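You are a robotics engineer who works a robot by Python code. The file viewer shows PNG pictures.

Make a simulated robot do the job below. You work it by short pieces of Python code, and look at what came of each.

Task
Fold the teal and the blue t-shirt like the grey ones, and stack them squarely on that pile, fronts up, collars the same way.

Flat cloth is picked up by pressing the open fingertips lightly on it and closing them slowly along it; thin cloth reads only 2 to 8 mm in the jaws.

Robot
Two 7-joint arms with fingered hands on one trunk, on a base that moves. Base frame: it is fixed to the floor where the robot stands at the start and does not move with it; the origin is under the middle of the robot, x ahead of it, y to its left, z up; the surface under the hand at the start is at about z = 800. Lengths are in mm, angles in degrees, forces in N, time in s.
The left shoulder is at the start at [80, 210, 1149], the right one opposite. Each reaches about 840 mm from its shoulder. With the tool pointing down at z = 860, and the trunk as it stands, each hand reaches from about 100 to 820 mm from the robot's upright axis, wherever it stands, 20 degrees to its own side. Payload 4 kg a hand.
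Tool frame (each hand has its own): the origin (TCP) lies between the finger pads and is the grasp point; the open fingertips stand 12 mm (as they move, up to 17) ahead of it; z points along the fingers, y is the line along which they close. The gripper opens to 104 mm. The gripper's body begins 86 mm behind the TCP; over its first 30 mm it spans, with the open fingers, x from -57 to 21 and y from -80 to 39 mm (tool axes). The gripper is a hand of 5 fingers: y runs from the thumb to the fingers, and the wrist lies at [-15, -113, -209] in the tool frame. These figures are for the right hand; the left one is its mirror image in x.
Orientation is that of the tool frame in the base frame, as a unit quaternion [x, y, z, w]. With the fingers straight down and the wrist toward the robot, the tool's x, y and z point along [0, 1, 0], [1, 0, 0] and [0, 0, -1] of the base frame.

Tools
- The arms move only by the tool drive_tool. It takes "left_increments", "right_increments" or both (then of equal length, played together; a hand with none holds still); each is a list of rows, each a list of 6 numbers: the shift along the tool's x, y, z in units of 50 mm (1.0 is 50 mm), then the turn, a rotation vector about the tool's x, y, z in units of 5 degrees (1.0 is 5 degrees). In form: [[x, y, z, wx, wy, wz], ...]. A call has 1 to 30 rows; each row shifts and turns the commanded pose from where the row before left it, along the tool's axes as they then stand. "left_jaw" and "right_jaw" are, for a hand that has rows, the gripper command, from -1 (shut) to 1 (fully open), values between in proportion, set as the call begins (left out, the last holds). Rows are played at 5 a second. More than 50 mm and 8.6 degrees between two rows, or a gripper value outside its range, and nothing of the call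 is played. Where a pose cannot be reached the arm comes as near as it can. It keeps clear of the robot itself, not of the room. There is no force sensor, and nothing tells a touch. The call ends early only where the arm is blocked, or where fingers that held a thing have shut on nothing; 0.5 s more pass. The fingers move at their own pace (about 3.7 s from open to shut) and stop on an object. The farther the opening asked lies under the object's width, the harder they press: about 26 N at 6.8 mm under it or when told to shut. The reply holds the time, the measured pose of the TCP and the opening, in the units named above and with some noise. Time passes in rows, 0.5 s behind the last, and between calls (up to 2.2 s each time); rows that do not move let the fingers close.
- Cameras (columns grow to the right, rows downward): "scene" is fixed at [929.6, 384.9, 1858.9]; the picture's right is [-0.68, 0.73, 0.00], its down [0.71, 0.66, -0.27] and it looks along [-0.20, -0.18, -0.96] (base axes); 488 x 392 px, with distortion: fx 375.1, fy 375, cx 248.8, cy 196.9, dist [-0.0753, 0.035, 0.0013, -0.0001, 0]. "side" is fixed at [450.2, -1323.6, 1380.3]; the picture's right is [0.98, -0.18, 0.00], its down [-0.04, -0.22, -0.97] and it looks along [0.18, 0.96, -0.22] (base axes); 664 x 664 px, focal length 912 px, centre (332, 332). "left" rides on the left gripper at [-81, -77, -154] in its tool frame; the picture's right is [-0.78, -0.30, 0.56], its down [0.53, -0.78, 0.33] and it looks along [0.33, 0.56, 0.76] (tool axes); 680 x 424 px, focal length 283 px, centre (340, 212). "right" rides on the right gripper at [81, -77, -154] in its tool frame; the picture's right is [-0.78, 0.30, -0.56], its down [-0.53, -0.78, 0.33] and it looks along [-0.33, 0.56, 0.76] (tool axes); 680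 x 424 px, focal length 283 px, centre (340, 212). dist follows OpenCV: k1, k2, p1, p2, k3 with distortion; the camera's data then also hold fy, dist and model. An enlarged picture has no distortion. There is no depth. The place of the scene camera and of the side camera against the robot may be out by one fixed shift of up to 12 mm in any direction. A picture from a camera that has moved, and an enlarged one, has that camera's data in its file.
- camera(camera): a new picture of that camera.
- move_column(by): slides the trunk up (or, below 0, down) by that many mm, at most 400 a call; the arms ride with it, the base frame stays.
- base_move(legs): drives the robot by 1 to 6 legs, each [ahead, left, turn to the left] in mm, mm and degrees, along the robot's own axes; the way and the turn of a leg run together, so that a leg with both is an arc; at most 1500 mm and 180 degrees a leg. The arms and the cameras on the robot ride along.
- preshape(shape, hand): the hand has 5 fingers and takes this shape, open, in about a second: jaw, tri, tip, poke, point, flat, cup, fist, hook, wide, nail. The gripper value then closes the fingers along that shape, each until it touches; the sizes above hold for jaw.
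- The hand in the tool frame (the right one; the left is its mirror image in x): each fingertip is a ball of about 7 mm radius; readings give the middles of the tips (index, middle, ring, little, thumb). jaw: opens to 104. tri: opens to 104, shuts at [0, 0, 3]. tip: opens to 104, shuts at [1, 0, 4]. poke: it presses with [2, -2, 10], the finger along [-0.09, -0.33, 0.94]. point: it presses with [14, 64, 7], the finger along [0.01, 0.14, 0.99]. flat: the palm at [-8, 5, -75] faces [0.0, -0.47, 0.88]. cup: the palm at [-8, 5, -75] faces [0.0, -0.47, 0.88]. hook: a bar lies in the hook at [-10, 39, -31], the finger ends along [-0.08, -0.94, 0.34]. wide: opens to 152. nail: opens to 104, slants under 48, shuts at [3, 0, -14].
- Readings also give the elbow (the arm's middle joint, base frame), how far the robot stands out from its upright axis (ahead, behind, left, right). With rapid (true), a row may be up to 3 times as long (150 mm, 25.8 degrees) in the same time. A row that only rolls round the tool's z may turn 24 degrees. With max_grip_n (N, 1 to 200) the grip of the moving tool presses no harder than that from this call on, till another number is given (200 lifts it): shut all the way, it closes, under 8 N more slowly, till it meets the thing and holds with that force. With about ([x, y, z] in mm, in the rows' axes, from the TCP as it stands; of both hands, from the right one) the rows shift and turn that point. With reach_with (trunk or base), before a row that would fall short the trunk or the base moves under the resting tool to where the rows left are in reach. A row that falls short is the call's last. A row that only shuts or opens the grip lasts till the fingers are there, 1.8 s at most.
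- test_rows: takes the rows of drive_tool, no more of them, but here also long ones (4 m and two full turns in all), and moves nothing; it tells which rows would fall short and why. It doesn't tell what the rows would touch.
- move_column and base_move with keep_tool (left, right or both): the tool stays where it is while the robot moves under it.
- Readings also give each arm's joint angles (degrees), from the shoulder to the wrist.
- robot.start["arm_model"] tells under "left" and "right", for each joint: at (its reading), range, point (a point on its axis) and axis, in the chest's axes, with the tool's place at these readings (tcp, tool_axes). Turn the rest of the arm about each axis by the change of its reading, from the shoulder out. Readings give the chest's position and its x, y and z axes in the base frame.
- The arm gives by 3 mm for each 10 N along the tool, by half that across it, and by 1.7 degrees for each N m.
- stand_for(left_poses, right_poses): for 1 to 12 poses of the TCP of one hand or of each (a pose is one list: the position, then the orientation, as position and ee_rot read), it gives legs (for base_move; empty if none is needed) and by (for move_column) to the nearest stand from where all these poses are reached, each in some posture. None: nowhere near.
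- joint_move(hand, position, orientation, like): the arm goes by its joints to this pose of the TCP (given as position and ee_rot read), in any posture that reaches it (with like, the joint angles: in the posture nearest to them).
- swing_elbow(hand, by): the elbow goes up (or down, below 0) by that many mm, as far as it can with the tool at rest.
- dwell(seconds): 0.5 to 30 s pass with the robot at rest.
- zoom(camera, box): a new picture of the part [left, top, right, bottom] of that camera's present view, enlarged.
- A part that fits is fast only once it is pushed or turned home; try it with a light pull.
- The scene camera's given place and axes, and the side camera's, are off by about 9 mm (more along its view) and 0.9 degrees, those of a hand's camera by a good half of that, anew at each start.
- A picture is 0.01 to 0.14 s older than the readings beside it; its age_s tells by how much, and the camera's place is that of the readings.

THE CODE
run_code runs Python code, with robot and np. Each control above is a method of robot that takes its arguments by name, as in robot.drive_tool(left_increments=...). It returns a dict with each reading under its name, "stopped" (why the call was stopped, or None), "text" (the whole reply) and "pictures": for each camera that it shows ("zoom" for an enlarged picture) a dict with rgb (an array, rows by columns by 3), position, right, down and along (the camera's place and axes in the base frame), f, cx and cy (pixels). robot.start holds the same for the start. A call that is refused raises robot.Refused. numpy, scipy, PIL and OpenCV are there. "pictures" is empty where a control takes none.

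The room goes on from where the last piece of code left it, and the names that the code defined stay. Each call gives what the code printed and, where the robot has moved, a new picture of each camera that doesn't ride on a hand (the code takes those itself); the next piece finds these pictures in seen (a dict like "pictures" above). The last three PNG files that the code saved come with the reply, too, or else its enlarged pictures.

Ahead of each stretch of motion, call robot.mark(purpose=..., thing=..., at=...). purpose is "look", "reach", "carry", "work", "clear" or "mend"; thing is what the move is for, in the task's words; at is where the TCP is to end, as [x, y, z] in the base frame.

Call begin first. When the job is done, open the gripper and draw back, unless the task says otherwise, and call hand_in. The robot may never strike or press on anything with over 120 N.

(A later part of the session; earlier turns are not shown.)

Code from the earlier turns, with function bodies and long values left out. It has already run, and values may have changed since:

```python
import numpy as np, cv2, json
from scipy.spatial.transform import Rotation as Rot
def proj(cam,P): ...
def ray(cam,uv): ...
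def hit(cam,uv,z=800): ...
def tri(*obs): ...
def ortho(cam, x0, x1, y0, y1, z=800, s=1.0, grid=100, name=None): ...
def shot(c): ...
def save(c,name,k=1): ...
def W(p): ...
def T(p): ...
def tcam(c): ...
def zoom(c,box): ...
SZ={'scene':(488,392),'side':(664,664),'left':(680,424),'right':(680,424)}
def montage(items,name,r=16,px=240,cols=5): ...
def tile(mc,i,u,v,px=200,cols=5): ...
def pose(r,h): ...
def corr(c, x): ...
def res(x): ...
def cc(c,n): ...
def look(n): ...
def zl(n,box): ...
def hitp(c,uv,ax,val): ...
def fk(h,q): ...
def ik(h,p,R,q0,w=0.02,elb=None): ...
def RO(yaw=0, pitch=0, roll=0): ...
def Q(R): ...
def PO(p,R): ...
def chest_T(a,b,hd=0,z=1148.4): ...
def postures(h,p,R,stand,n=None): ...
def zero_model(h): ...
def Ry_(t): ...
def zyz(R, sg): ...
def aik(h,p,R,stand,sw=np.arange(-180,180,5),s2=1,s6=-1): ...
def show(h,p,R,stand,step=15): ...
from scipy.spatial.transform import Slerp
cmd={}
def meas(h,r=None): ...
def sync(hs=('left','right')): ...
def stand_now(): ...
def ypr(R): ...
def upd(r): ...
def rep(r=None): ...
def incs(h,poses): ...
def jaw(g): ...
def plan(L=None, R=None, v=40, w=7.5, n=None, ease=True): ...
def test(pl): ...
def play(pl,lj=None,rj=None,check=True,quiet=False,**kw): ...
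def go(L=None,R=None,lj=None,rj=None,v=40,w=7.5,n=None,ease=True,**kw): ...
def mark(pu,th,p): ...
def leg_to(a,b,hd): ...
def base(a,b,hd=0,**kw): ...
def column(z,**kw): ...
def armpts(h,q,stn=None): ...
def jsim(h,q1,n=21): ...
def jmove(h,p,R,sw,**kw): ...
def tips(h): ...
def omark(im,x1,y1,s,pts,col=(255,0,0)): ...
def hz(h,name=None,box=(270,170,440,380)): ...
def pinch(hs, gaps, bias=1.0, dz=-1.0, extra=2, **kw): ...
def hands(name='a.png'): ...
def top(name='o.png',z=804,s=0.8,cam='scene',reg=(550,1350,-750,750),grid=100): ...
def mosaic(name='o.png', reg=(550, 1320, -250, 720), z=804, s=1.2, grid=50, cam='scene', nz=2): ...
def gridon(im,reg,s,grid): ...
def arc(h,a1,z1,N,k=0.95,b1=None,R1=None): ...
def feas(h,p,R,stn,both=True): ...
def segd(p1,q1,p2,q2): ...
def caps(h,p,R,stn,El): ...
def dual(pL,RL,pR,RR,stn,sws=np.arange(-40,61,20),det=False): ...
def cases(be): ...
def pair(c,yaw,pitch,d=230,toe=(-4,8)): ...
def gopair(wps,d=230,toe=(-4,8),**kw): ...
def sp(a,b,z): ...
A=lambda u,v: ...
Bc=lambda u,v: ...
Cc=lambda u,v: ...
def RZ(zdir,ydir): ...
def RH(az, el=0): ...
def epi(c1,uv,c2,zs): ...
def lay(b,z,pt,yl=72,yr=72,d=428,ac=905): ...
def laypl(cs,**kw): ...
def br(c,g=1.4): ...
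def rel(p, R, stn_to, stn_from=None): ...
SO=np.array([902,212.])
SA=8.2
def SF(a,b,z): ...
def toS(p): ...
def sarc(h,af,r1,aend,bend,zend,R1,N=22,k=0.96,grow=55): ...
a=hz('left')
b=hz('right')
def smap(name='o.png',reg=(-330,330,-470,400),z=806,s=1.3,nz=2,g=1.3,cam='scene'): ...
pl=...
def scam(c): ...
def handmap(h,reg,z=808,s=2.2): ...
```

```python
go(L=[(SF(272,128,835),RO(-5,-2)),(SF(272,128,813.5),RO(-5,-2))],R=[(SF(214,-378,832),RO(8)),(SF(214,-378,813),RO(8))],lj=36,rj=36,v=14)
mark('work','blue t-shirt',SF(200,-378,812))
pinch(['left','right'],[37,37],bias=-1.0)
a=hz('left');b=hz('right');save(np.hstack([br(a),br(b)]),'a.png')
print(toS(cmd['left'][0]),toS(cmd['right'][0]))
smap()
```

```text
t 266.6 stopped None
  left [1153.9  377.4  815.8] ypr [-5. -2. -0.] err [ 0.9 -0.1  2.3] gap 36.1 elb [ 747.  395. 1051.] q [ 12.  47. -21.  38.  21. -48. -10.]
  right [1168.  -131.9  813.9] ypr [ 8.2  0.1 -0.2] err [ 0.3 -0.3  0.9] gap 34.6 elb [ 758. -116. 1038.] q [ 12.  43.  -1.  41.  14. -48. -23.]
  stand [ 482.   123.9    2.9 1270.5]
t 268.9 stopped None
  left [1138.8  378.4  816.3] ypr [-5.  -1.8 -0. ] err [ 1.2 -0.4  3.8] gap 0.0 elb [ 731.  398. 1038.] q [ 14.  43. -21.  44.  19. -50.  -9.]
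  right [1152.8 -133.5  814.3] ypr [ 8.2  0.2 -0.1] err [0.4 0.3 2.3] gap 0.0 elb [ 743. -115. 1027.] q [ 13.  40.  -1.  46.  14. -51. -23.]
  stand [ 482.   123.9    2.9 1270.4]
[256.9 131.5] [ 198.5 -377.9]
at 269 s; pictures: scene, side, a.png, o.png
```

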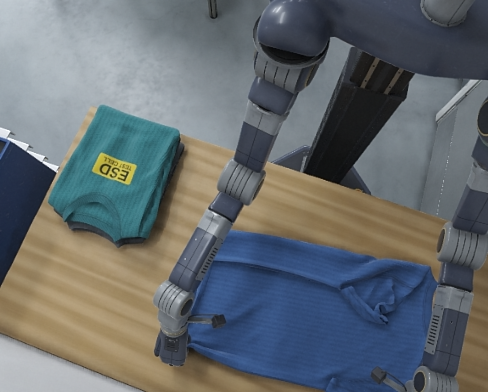

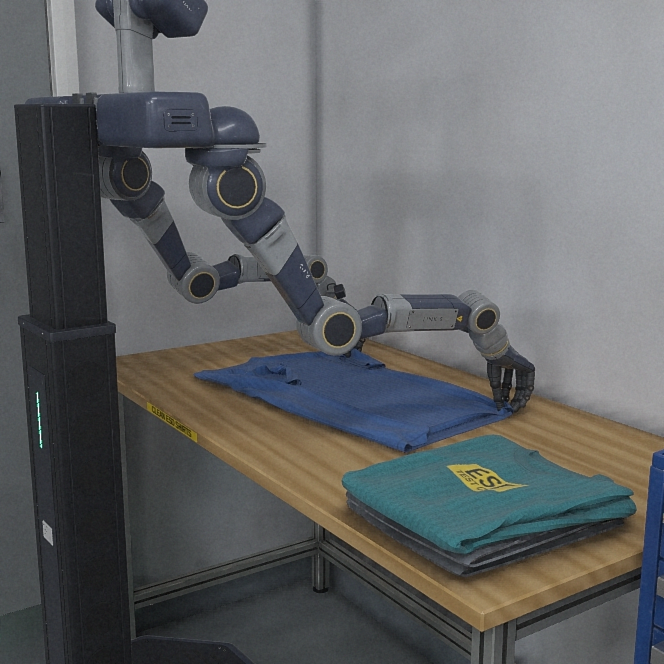

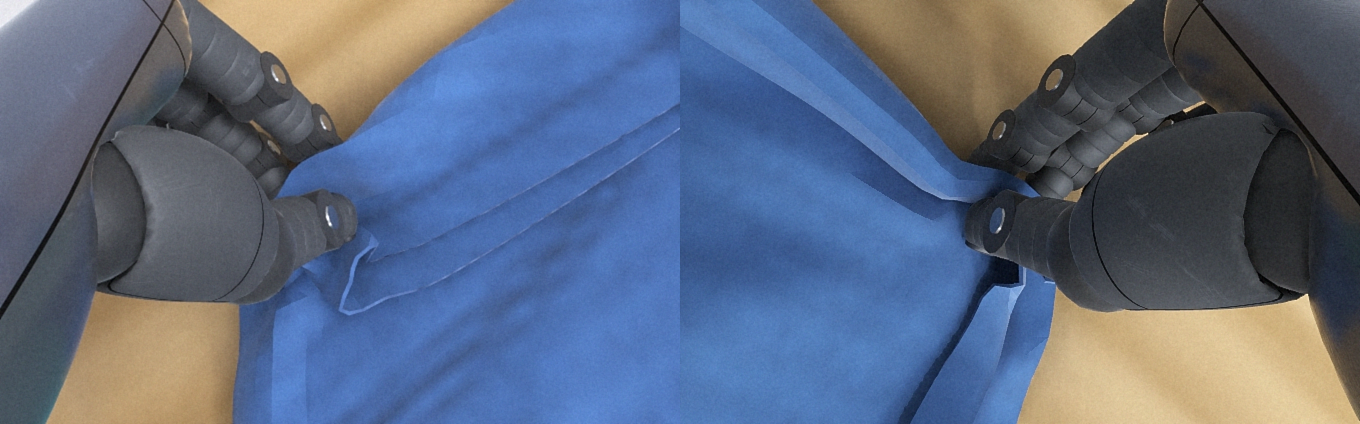

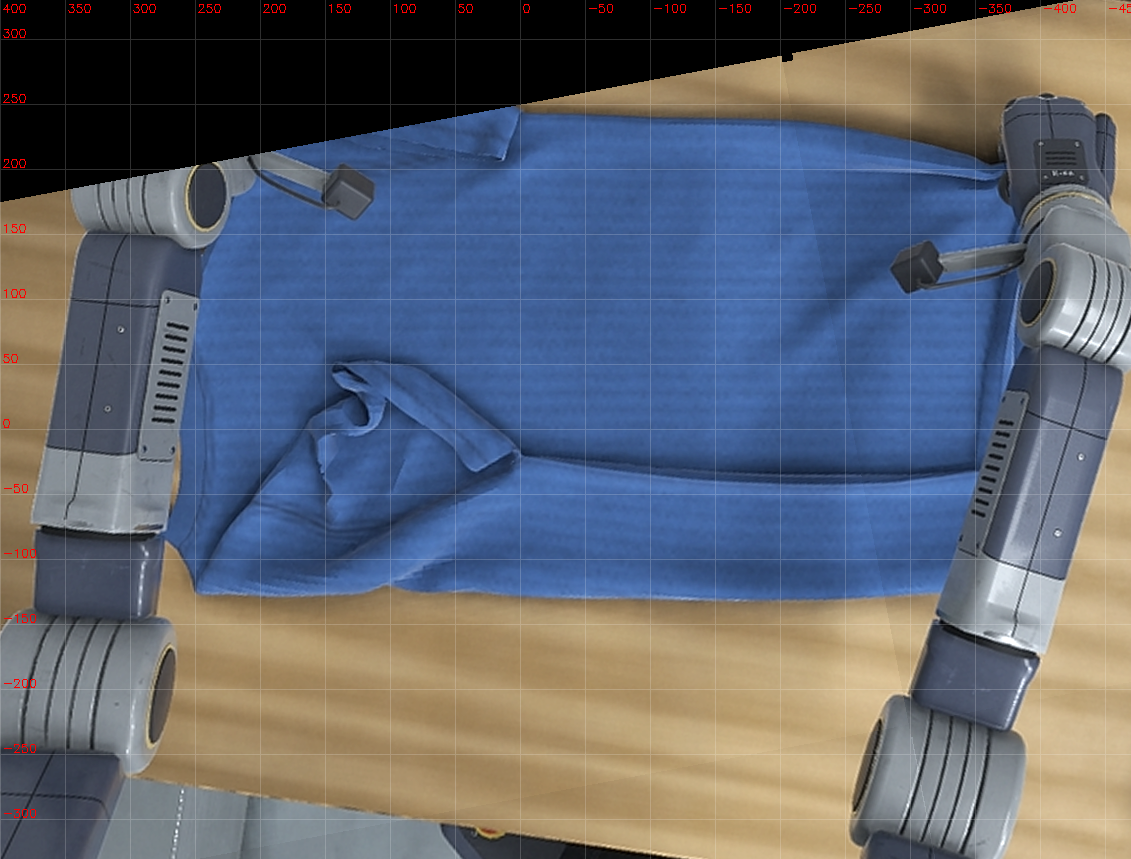

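```python
pl={'left':sarc('left',150,107,50,131,836,RO(15,28),N=20,k=0.92),'right':sarc('right',148,50,102,-378,823,RO(8,28),N=20,k=0.92)}
print(test(pl)); mark('work','blue t-shirt',pl['left'][-1][0])
play(pl)
a=hz('left');b=hz('right');save(np.hstack([br(a),br(b)]),'a.png')
smap()
```

```text
every row is in reach
t 273.4 stopped None
  left [932.5 349.  836.2] ypr [14.8 27.9  0.1] err [-0.3  0.2  0.2] gap 0.0 elb [439. 273. 999.] q [ 31. -22. -27. 100. -34. -17.  27.]
  right [1056.8 -147.4  823.1] ypr [ 8.1 28.  -0.1] err [-0.1  0.1  0.1] gap 0.0 elb [580. -85. 970.] q [ 21.   6.   2.  78.  53. -33. -61.]
  stand [ 482.   123.9    2.9 1270.4]
at 273 s; pictures: scene, side, a.png, o.png
```

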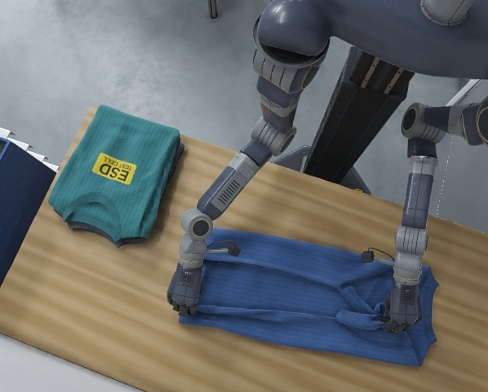

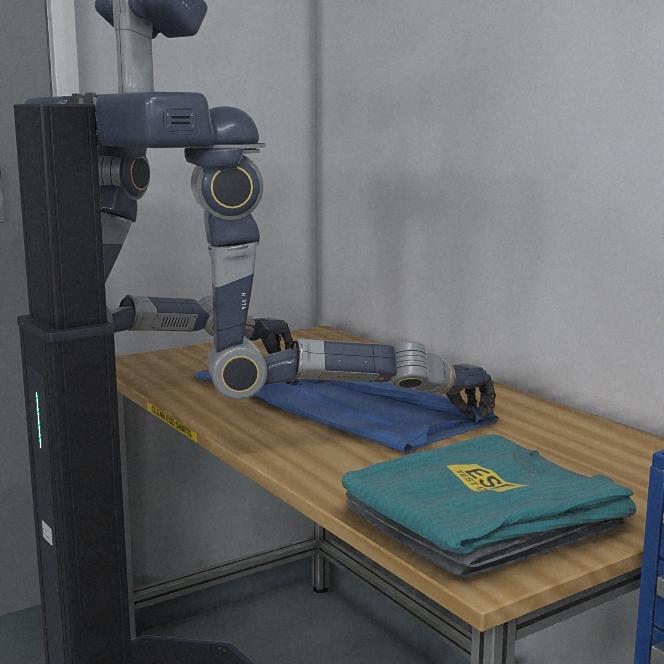

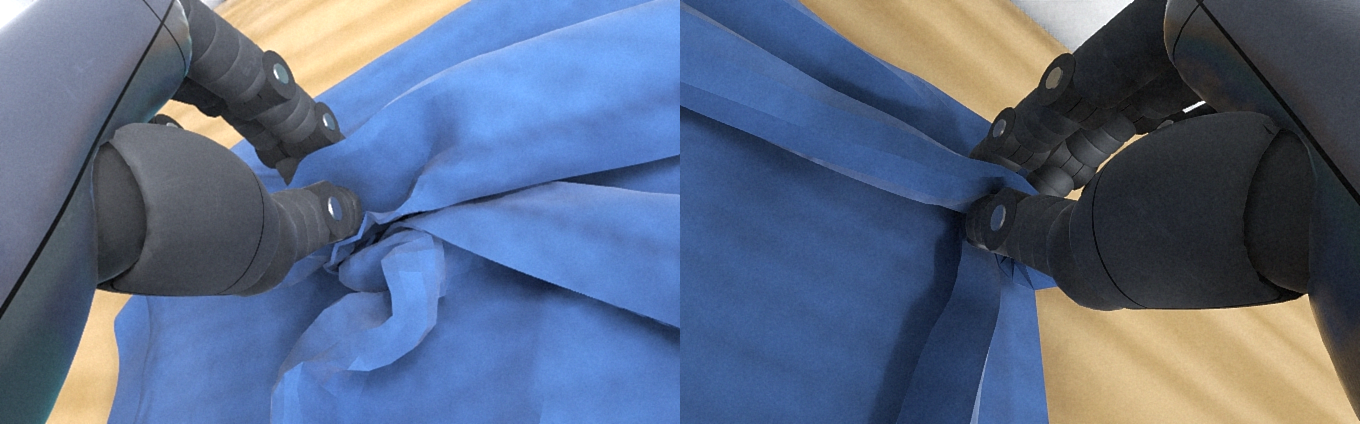

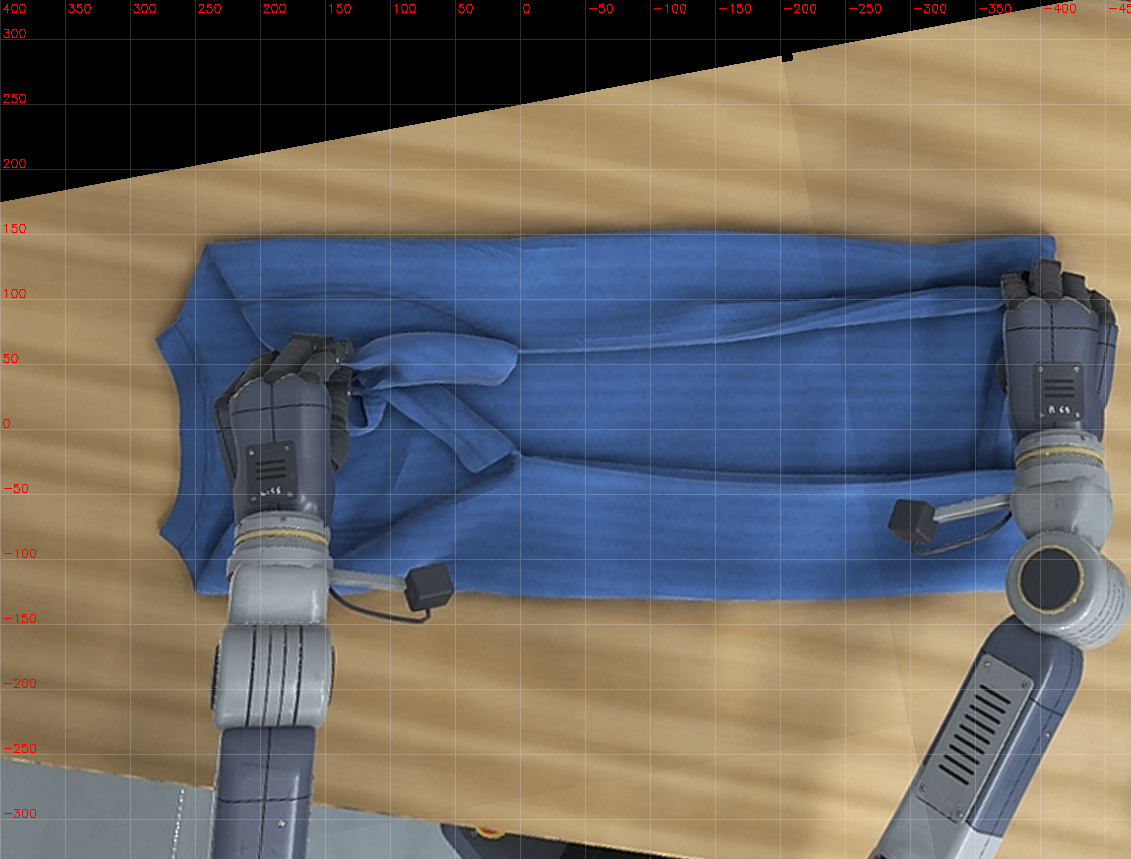

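```python
mark('clear','blue t-shirt',SF(20,-378,880))
pl=plan(L=[(SF(38,131,837),RO(15,12)),(SF(10,128,834),RO(15,2)),(SF(-20,125,831),RO(15,-3)),(SF(-25,125,890),RO(10,0))],
        R=[(SF(88,-379,824),RO(8,12)),(SF(60,-380,822),RO(8,2)),(SF(32,-381,821.5),RO(8,-2)),(SF(22,-378,880),RO(5,0))],v=8,w=4,n=19)
print(test(pl)); play(pl,lj=30,rj=30)
smap()
save(br(zl('side',[180,320,520,480])),'b.png',1.4)
```

```text
every row is in reach
t 277.7 stopped None
  left [859.1 331.7 890. ] ypr [10.1 -0.2 -0.3] err [-0.3 -0.4  0. ] gap 28.8 elb [468. 306. 983.] q [ 23. -14. -24. 122.  -9. -72.   6.]
  right [ 977.8 -158.3  880.5] ypr [5.3 0.1 0.1] err [0.1 0.7 0.5] gap 29.4 elb [604. -92. 972.] q [ 20.  10.   2.  99.  15. -75. -24.]
  stand [ 482.   123.9    2.9 1270.4]
at 278 s; pictures: scene, side, o.png, b.png
```

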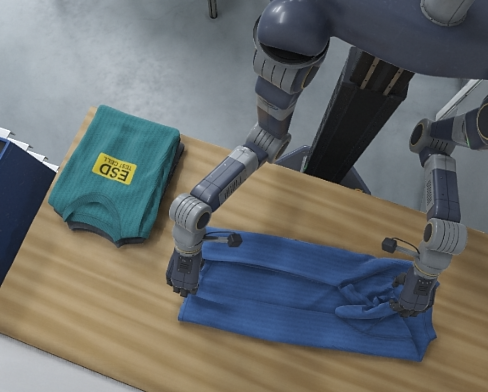

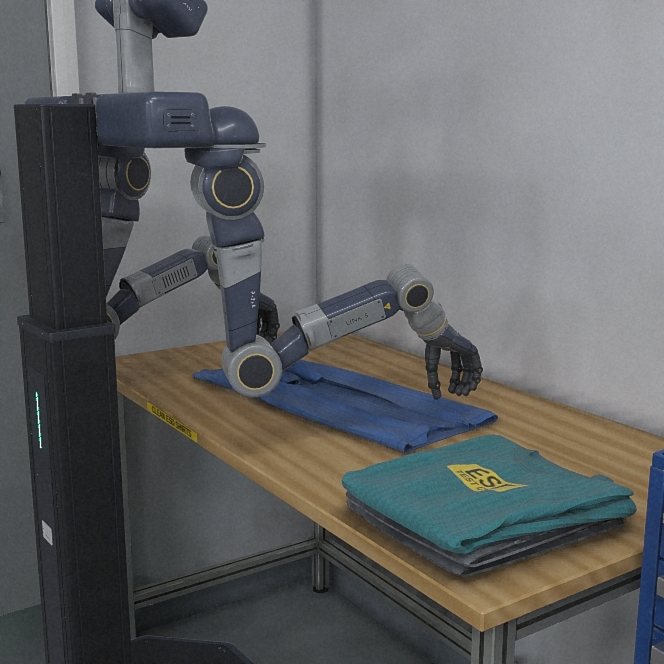

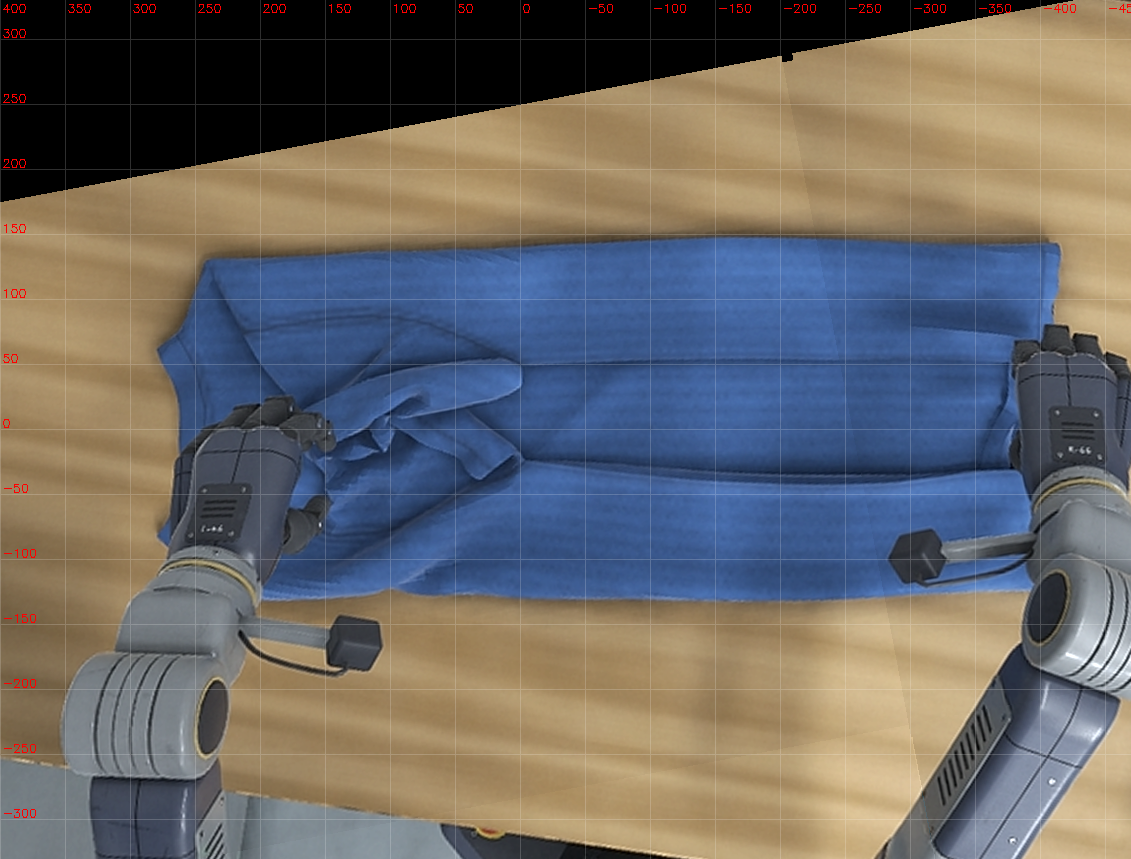

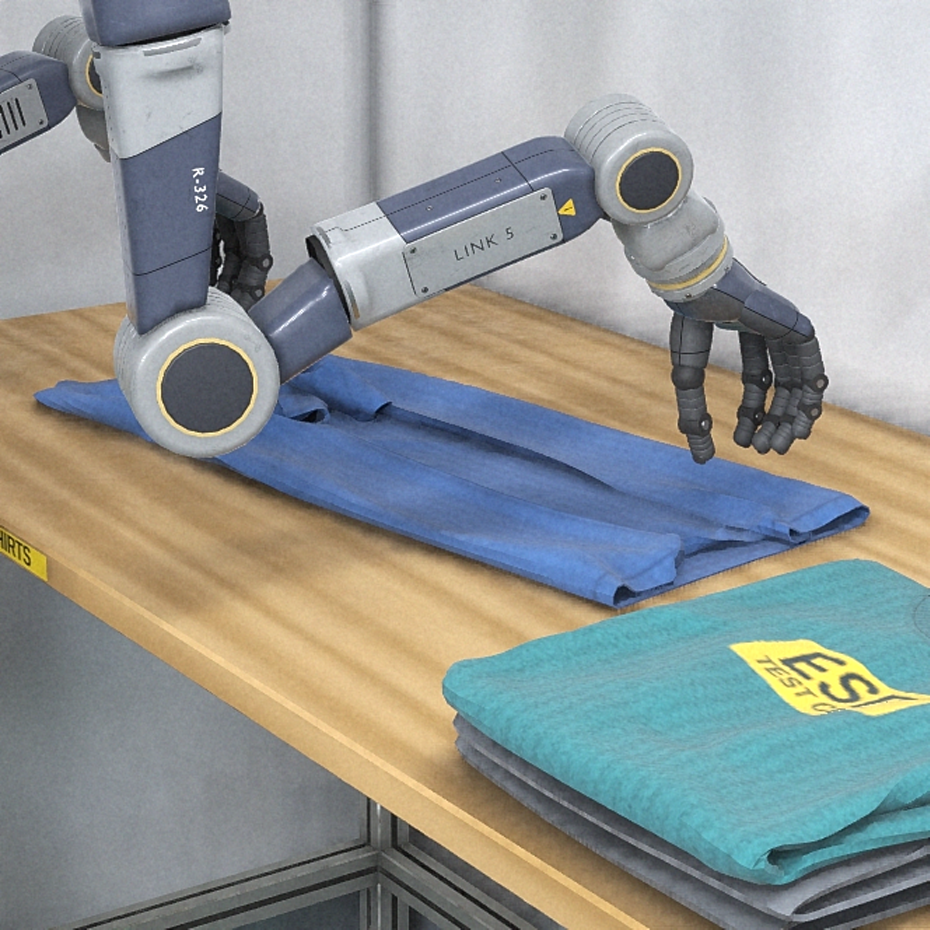

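```python
import inspect
print(stand_now()); hands()
smap()
```

```text
(np.float64(481.9534644041067), np.float64(123.91480197651714), np.float64(2.8500000000000014), 1270.4)
at 278 s; pictures: a.png, o.png
```

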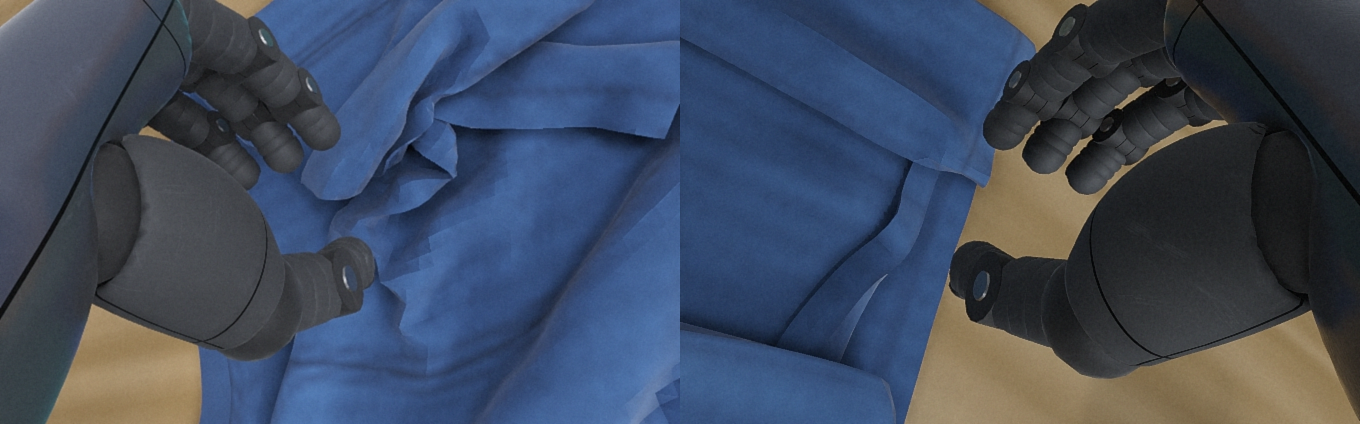

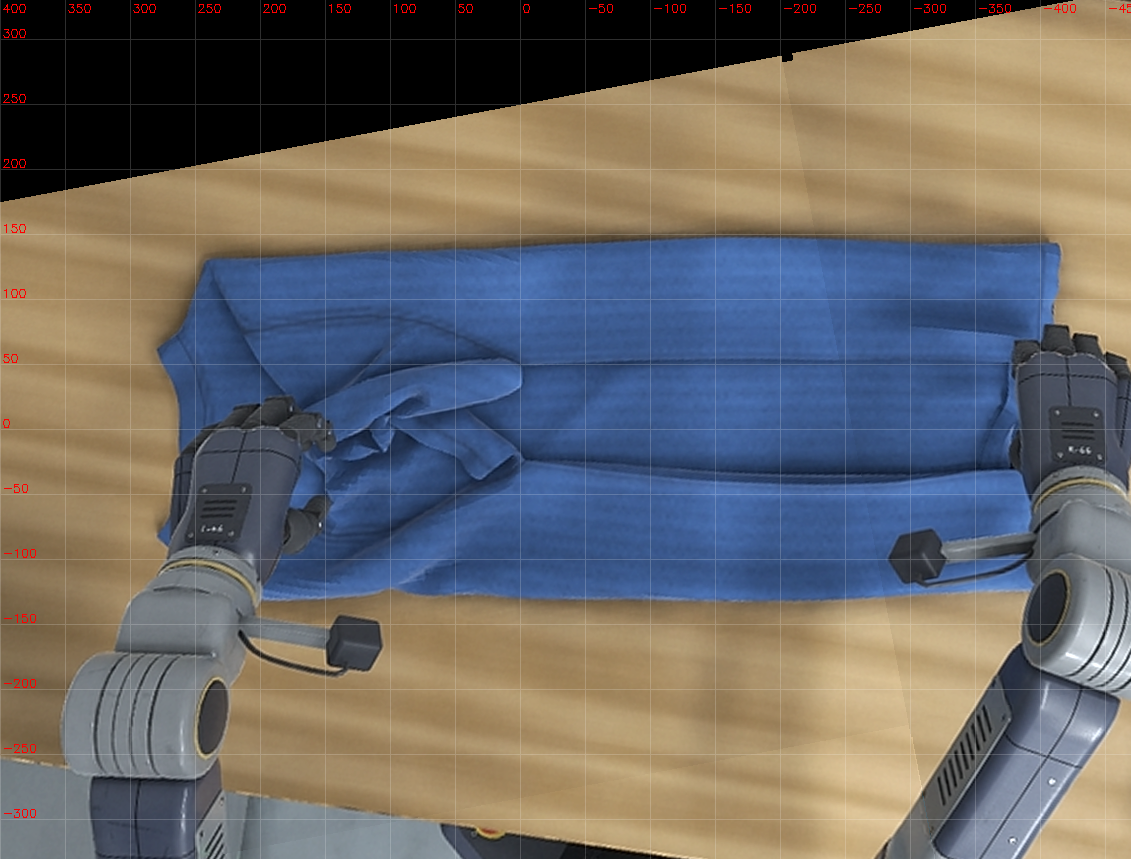

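```python
mosaic('o.png',reg=(540,1080,-720,-250),z=855,s=1.8)
c=look('scene'); save(c['rgb'],'s.png',2)
c=zl('side',[150,200,600,500]); save(c['rgb'],'d.png',1)
```

```text
at 278 s; pictures: o.png, s.png, d.png
```

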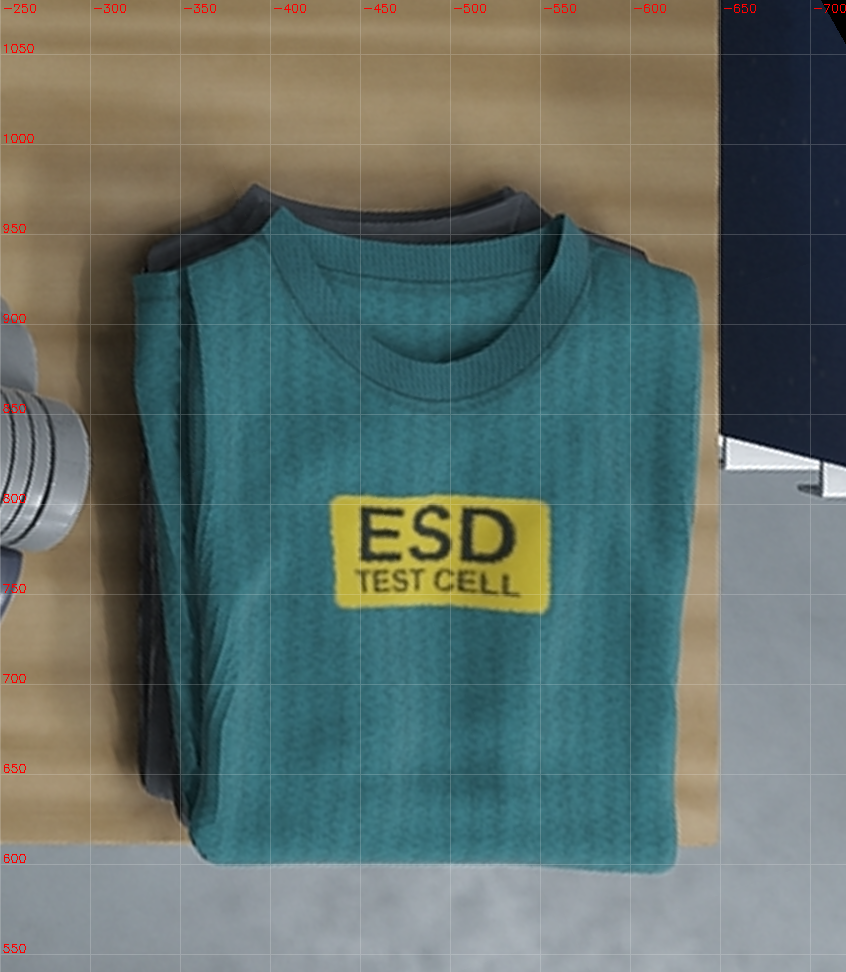

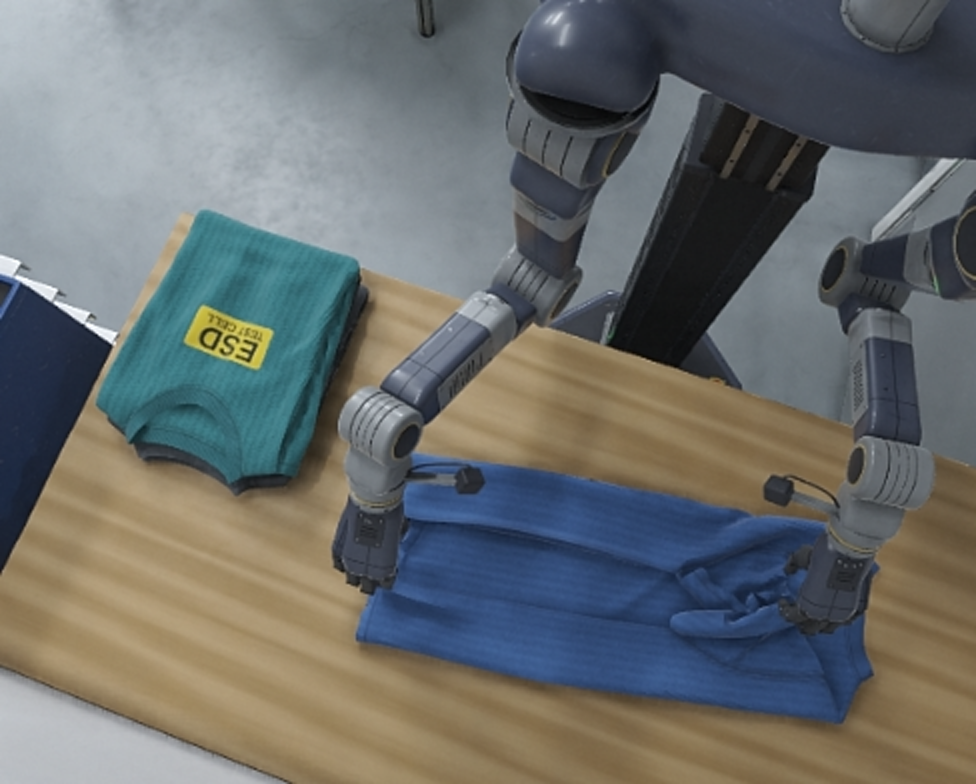

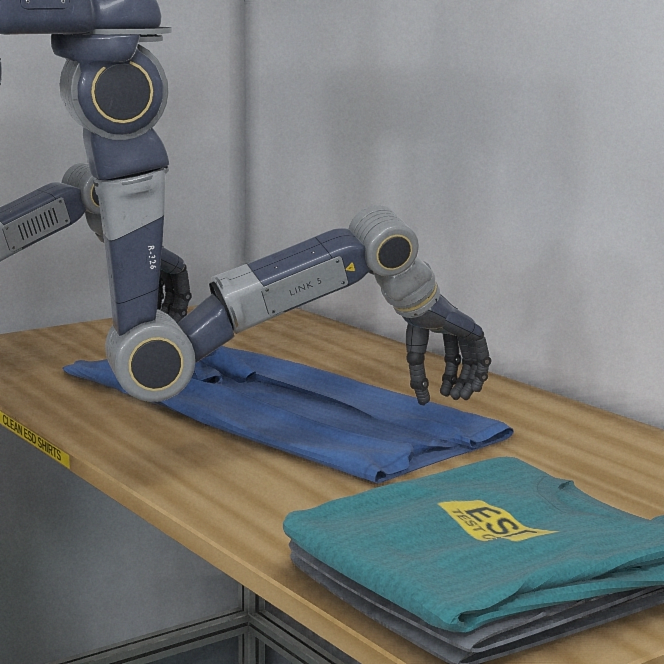

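```python
def SP(bp,z,pitch,ac=9,d=228,dy=0): return pair(SF(ac,bp,z),-90+SA+dy,pitch,d=d)
keys={'grasp':SP(-388,813.5,-3),'lift':SP(-380,1230,22),'top':SP(-330,1110,22),'mid':SP(-150,1020,18),'end':SP(-60,836,12),'rel':SP(5,827,-2),'relup':SP(5,900,-2),'fold':SP(-337,816,-8),'up':SP(-300,1170,15)}
for k,(l,r) in keys.items(): print(k,l[0].round(),r[0].round())
for stn in[(490,280,-45,1300),(490,240,-45,1300),(495,220,-45,1300),(495,200,-42,1300),(495,240,-40,1300),(495,240,-50,1300),(495,200,-50,1300),(495,240,-45,1260)]:
    print(stn,{k:dual(l[0],l[1],r[0],r[1],stn)[:2] for k,(l,r) in keys.items()})
```

```text
grasp [1079. -154.  814.] [ 853. -187.  814.]
lift [1078. -147. 1230.] [ 852. -179. 1230.]
top [1071.  -97. 1110.] [ 845. -130. 1110.]
mid [1045.   81. 1020.] [ 819.   49. 1020.]
end [1032.  170.  836.] [807. 138. 836.]
rel [1023.  234.  827.] [797. 202. 827.]
relup [1023.  234.  900.] [797. 202. 900.]
fold [1072. -104.  816.] [ 846. -137.  816.]
up [1067.  -67. 1170.] [ 841. -100. 1170.]
(490, 280, -45, 1300) {'grasp': (-999, 'left'), 'lift': (np.float64(38.5), 38), 'top': (np.float64(38.5), 38), 'mid': (np.float64(36.6), 37), 'end': (np.float64(32.6), 34), 'rel': (np.float64(24.7), 26), 'relup': (np.float64(23.7), 26), 'fold': (-999, 'left'), 'up': (np.float64(35.2), 35)}
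(490, 240, -45, 1300) {'grasp': (-999, 'left'), 'lift': (np.float64(38.5), 38), 'top': (np.float64(38.5), 38), 'mid': (np.float64(34.6), 37), 'end': (np.float64(31.6), 34), 'rel': (np.float64(23.7), 26), 'relup': (np.float64(22.7), 26), 'fold': (np.float64(21.9), 22), 'up': (np.float64(34.2), 35)}
(495, 220, -45, 1300) {'grasp': (-999, 'left'), 'lift': (np.float64(38.5), 38), 'top': (np.float64(38.5), 38), 'mid': (np.float64(33.6), 37), 'end': (np.float64(31.6), 34), 'rel': (np.float64(23.7), 26), 'relup': (np.float64(21.7), 26), 'fold': (np.float64(21.9), 22), 'up': (np.float64(34.2), 35)}
(495, 200, -42, 1300) {'grasp': (-999, 'left'), 'lift': (np.float64(38.5), 38), 'top': (np.float64(38.5), 38), 'mid': (np.float64(33.6), 37), 'end': (np.float64(31.6), 34), 'rel': (np.float64(23.7), 26), 'relup': (np.float64(21.7), 26), 'fold': (np.float64(21.9), 22), 'up': (np.float64(34.2), 35)}
(495, 240, -40, 1300) {'grasp': (-999, 'left'), 'lift': (np.float64(38.5), 38), 'top': (np.float64(38.5), 38), 'mid': (np.float64(34.6), 37), 'end': (np.float64(31.6), 34), 'rel': (np.float64(23.7), 26), 'relup': (np.float64(22.7), 26), 'fold': (-999, 'left'), 'up': (np.float64(34.2), 35)}
(495, 240, -50, 1300) {'grasp': (-999, 'left'), 'lift': (np.float64(38.5), 38), 'top': (np.float64(38.5), 38), 'mid': (np.float64(33.6), 37), 'end': (np.float64(31.6), 34), 'rel': (np.float64(23.7), 26), 'relup': (np.float64(22.7), 26), 'fold': (np.float64(21.9), 22), 'up': (np.float64(34.2), 35)}
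(495, 200, -50, 1300) {'grasp': (np.float64(25.1), 25), 'lift': (np.float64(38.5), 38), 'top': (np.float64(38.5), 38), 'mid': (np.float64(30.6), 35), 'end': (np.float64(30.6), 34), 'rel': (np.float64(22.7), 26), 'relup': (np.float64(21.6), 25), 'fold': (np.float64(21.9), 22), 'up': (np.float64(34.2), 35)}
(495, 240, -45, 1260) {'grasp': (np.float64(25.1), 25), 'lift': (np.float64(38.5), 38), 'top': (np.float64(38.5), 38), 'mid': (np.float64(34.6), 37), 'end': (np.float64(31.6), 34), 'rel': (np.float64(23.7), 26), 'relup': (np.float64(21.7), 26), 'fold': (np.float64(21.9), 22), 'up': (np.float64(34.2), 35)}
at 278 s; pictures: none, as the robot has not moved
```

```python
stn=(495,220,-47,1270)
print({k:dual(l[0],l[1],r[0],r[1],stn)[:2] for k,(l,r) in keys.items()})
def relto(p,R,s_from,s_to):
    t=np.radians(s_to[2]-s_from[2]); Rz=Rot.from_euler('z',t).as_matrix()
    q=Rz@(np.array(p)-np.r_[s_from[0],s_from[1],0])+np.r_[s_to[0],s_to[1],0]
    return q,Rz@R
l,r=SP(-375,905,3)
sn=stand_now()
l0=relto(*l,stn,sn); r0=relto(*r,stn,sn); print(l0[0],ypr(l0[1]),r0[0],ypr(r0[1]))
pl=plan(L=[((cmd['left'][0]+l0[0])/2+[0,15,25],RO(-12,5)),l0],R=[((cmd['right'][0]+r0[0])/2+[-20,0,25],RO(-10,5)),r0])
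print(len(pl['left']),test(pl))
```

```text
{'grasp': (np.float64(25.1), 25), 'lift': (np.float64(38.5), 38), 'top': (np.float64(38.5), 38), 'mid': (np.float64(32.6), 37), 'end': (np.float64(31.6), 34), 'rel': (np.float64(22.7), 26), 'relup': (np.float64(21.2), 25), 'fold': (np.float64(21.9), 22), 'up': (np.float64(34.2), 35)}
[1133.8  335.8  905. ] [-35.9   3.    0. ] [1013.1  142.3  905. ] [-23.9   3.   -0. ]
10 every row is in reach
at 278 s; pictures: scene, side
```

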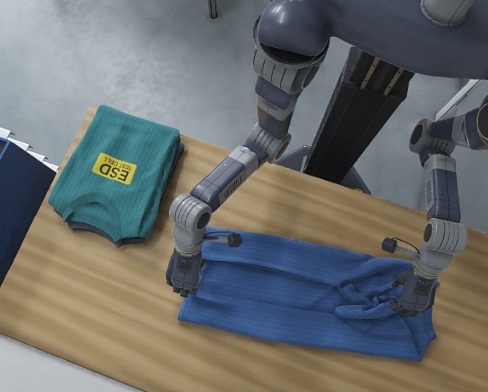

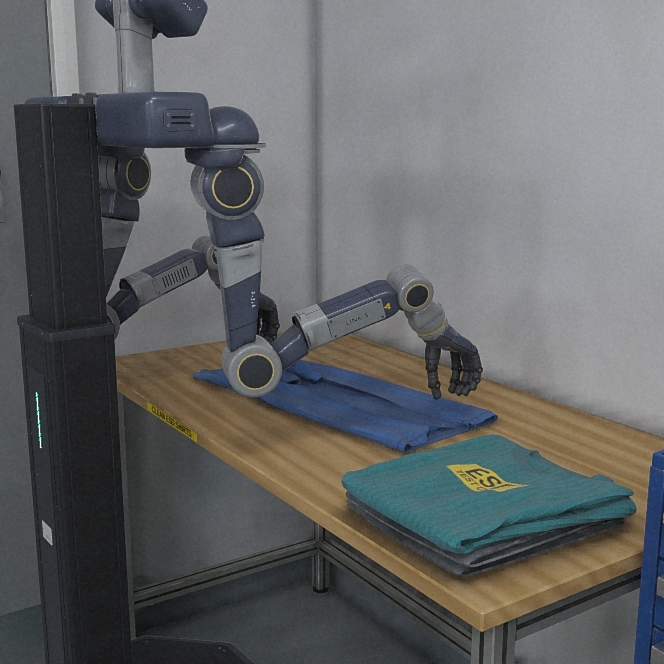

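```python
mark('reach','blue t-shirt hem',SF(9,-388,814))
play(pl,lj=44,rj=44)
base(495,220,-47)
hands(); smap()
```

```text
t 280.9 stopped None
  left [1133.7  336.7  905.1] ypr [-35.8   3.   -0.2] err [-0.1  1.   0.1] gap 41.8 elb [ 744.  410. 1052.] q [ 16.  47. -20.  52.  41. -66. -43.]
  right [1014.2  142.4  904. ] ypr [-23.7   3.1   0. ] err [ 1.1  0.1 -1. ] gap 42.6 elb [ 698.  -28. 1004.] q [-24.  31. -19.  77. -27. -90.  64.]
  stand [ 482.   123.9    2.9 1270.4]
t 283.6 stopped None
  left [1074.4 -150.4  904.8] ypr [-86.4   3.   -0.2] err [0. 0. 0.] gap 41.8 elb [ 884.  197. 1053.] q [ 16.  47. -20.  52.  41. -66. -43.]
  right [ 848.4 -181.1  903.9] ypr [-74.4   3.2  -0. ] err [0. 0. 0.] gap 42.6 elb [ 515.  -44. 1004.] q [-24.  31. -19.  77. -27. -90.  64.]
  stand [ 494.8  219.3  -48.1 1270.4]
at 284 s; pictures: scene, side, a.png, o.png
```

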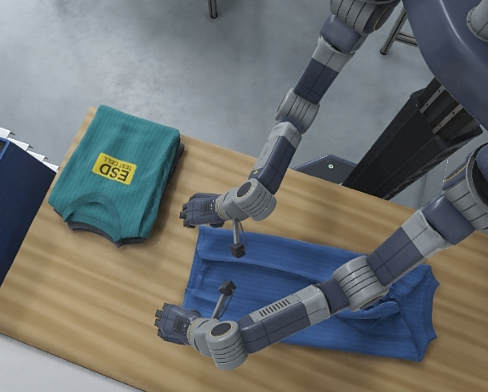

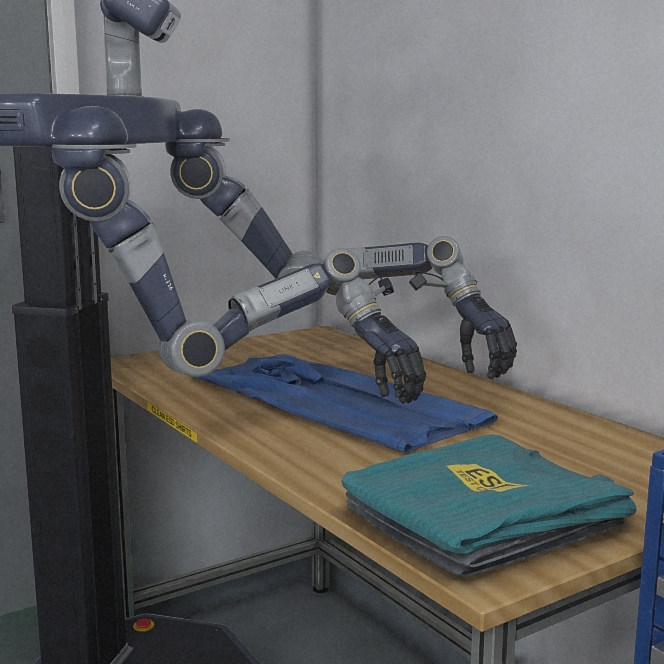

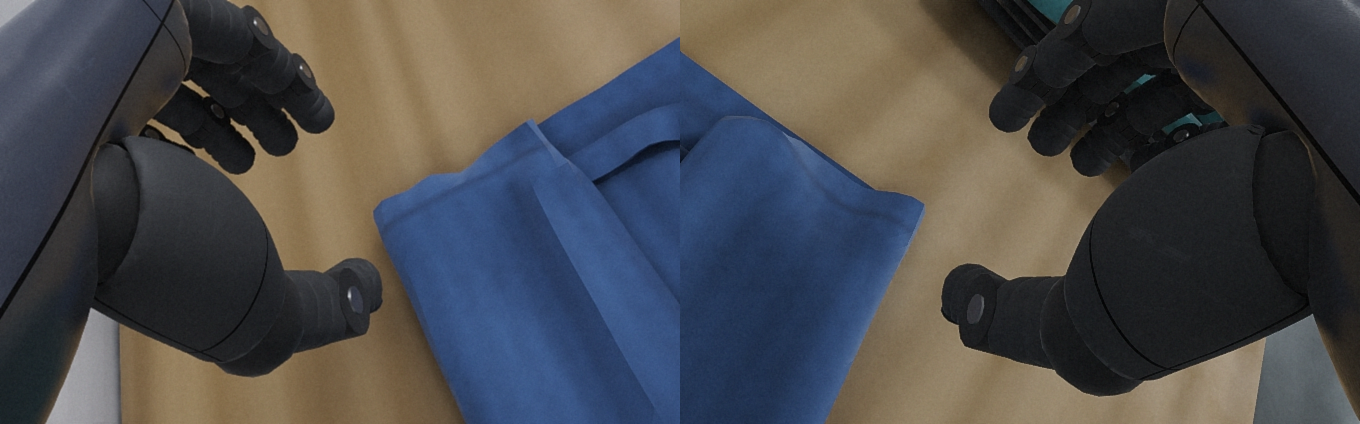

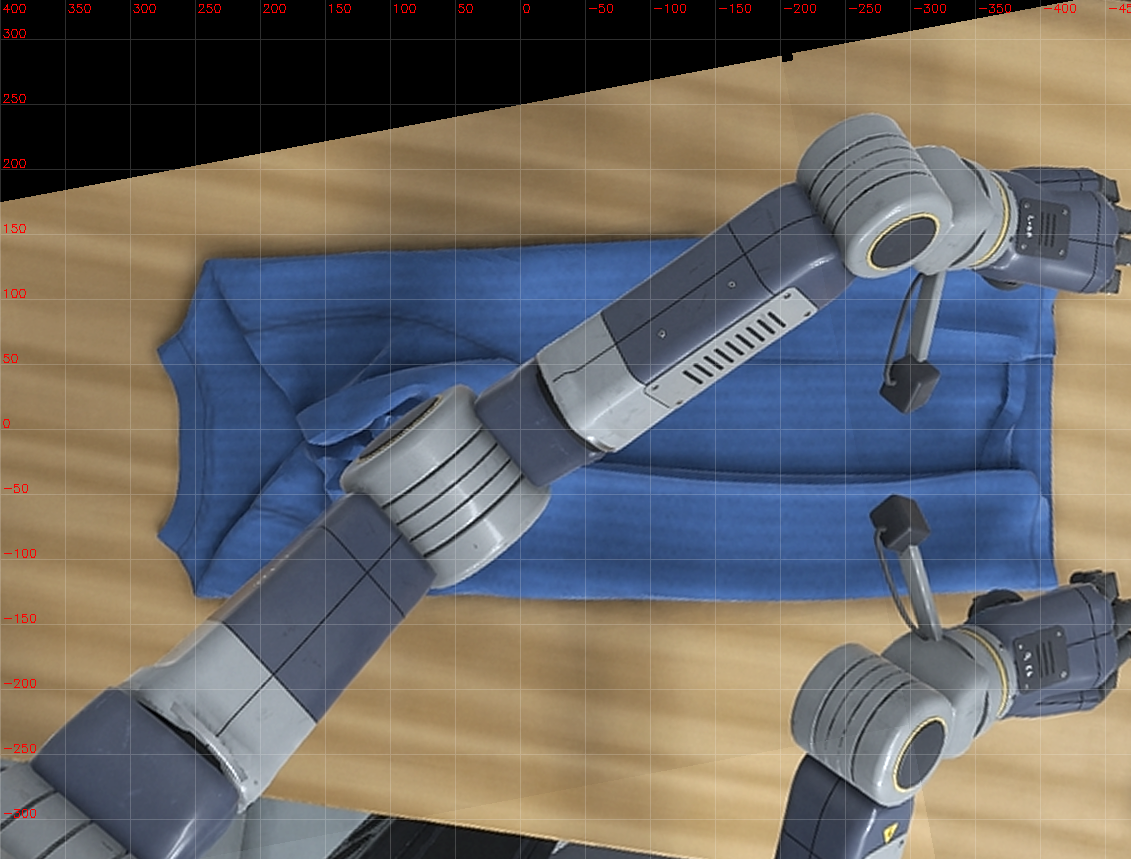

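```python
cl=look('left'); cr=look('right')
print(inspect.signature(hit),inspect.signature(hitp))
for nm,c,pts in(('L',cl,[(375,212),(440,175),(530,121),(678,40),(465,422)]),('R',cr,[(923-680,205),(880-680,191),(790-680,130),(750-680,117),(2,55),(826-680,422)])):
    for p in pts:
        q=hit(c,*p,806) if len(inspect.signature(hit).parameters)>=4 else hit(c,p,806)
        print(nm,p,q.round(),np.round(toS(q)))
```

```text
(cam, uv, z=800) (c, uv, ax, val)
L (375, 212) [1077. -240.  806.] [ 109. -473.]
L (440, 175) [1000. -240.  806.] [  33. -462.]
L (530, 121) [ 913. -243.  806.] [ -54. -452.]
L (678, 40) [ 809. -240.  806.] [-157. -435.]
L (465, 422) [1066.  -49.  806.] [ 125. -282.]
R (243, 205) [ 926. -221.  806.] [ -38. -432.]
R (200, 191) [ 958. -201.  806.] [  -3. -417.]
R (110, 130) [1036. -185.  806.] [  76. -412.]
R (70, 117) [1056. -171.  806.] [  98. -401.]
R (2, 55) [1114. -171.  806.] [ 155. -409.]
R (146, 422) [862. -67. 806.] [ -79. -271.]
at 284 s; pictures: none, as the robot has not moved
```

```python
def hsmap(h,reg,z=806,s=2.5,grid=20,c=None):
    t=np.radians(SA); Rs=np.array([[np.cos(t),-np.sin(t),0],[np.sin(t),np.cos(t),0],[0,0,1]])
    c=dict(c or look(h)); c['position']=(c['position']-np.r_[SO,0])@Rs
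    for k in('right','down','along'): c[k]=c[k]@Rs
    im=ortho(c,*reg,z=z,s=s,grid=0)
    return gridon(np.clip(im*1.4,0,255).astype(np.uint8),reg,s,grid)
A=hsmap('left',(-160,180,-460,-300)); B=hsmap('right',(-160,180,-460,-300))
save(np.hstack([A,B]),'o.png')
```

```text
at 284 s; pictures: o.png
```

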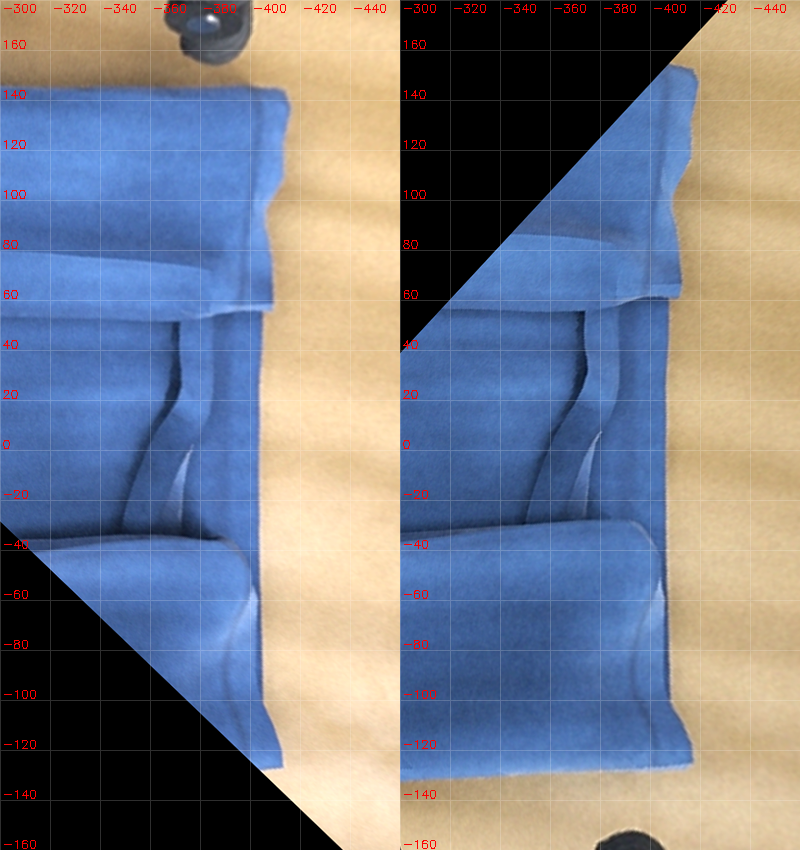

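```python
l,r=SP(-388,813.5,-3,ac=8.5,d=227)
lm,rm=SP(-387,840,-2,ac=8.5,d=227)
go(L=[lm,l],R=[rm,r],v=25)
print(tips('left').round(),tips('right').round())
hands('b.png')
pinch(['left','right'],[44,44],bias=-0.8)
hands()
```

```text
t 285.3 stopped None
  left [1078.  -154.4  815. ] ypr [-86.1  -3.1   0.2] err [-0.1  0.3  1.5] gap 42.0 elb [ 884.  172. 1067.] q [ 11.  51. -20.  30.  41. -54. -49.]
  right [ 853.7 -185.9  816. ] ypr [-73.8  -3.    0.2] err [0.3 1.1 2.5] gap 43.0 elb [ 513.  -43. 1002.] q [-23.  30. -17.  63. -22. -77.  67.]
  stand [ 494.9  219.4  -48.  1270.6]
[[1074. -183.  809.]
 [1091. -183.  810.]
 [1108. -181.  813.]
 [1123. -182.  826.]
 [1077. -125.  814.]] [[ 868. -211.  811.]
 [ 851. -218.  810.]
 [ 836. -221.  813.]
 [ 822. -228.  826.]
 [ 845. -157.  814.]]
t 287.8 stopped None
  left [1076.8 -138.9  815.4] ypr [-85.9  -3.1   0.2] err [-0.1  0.6  2.9] gap 0.0 elb [ 881.  185. 1056.] q [ 13.  48. -20.  35.  40. -57. -49.]
  right [ 850.1 -171.8  816.2] ypr [-73.7  -2.9   0.4] err [0.9 0.6 3.7] gap 0.0 elb [508. -39. 999.] q [-24.  29. -18.  65. -23. -78.  68.]
  stand [ 494.8  219.3  -48.  1270.4]
at 288 s; pictures: scene, side, b.png, a.png
```

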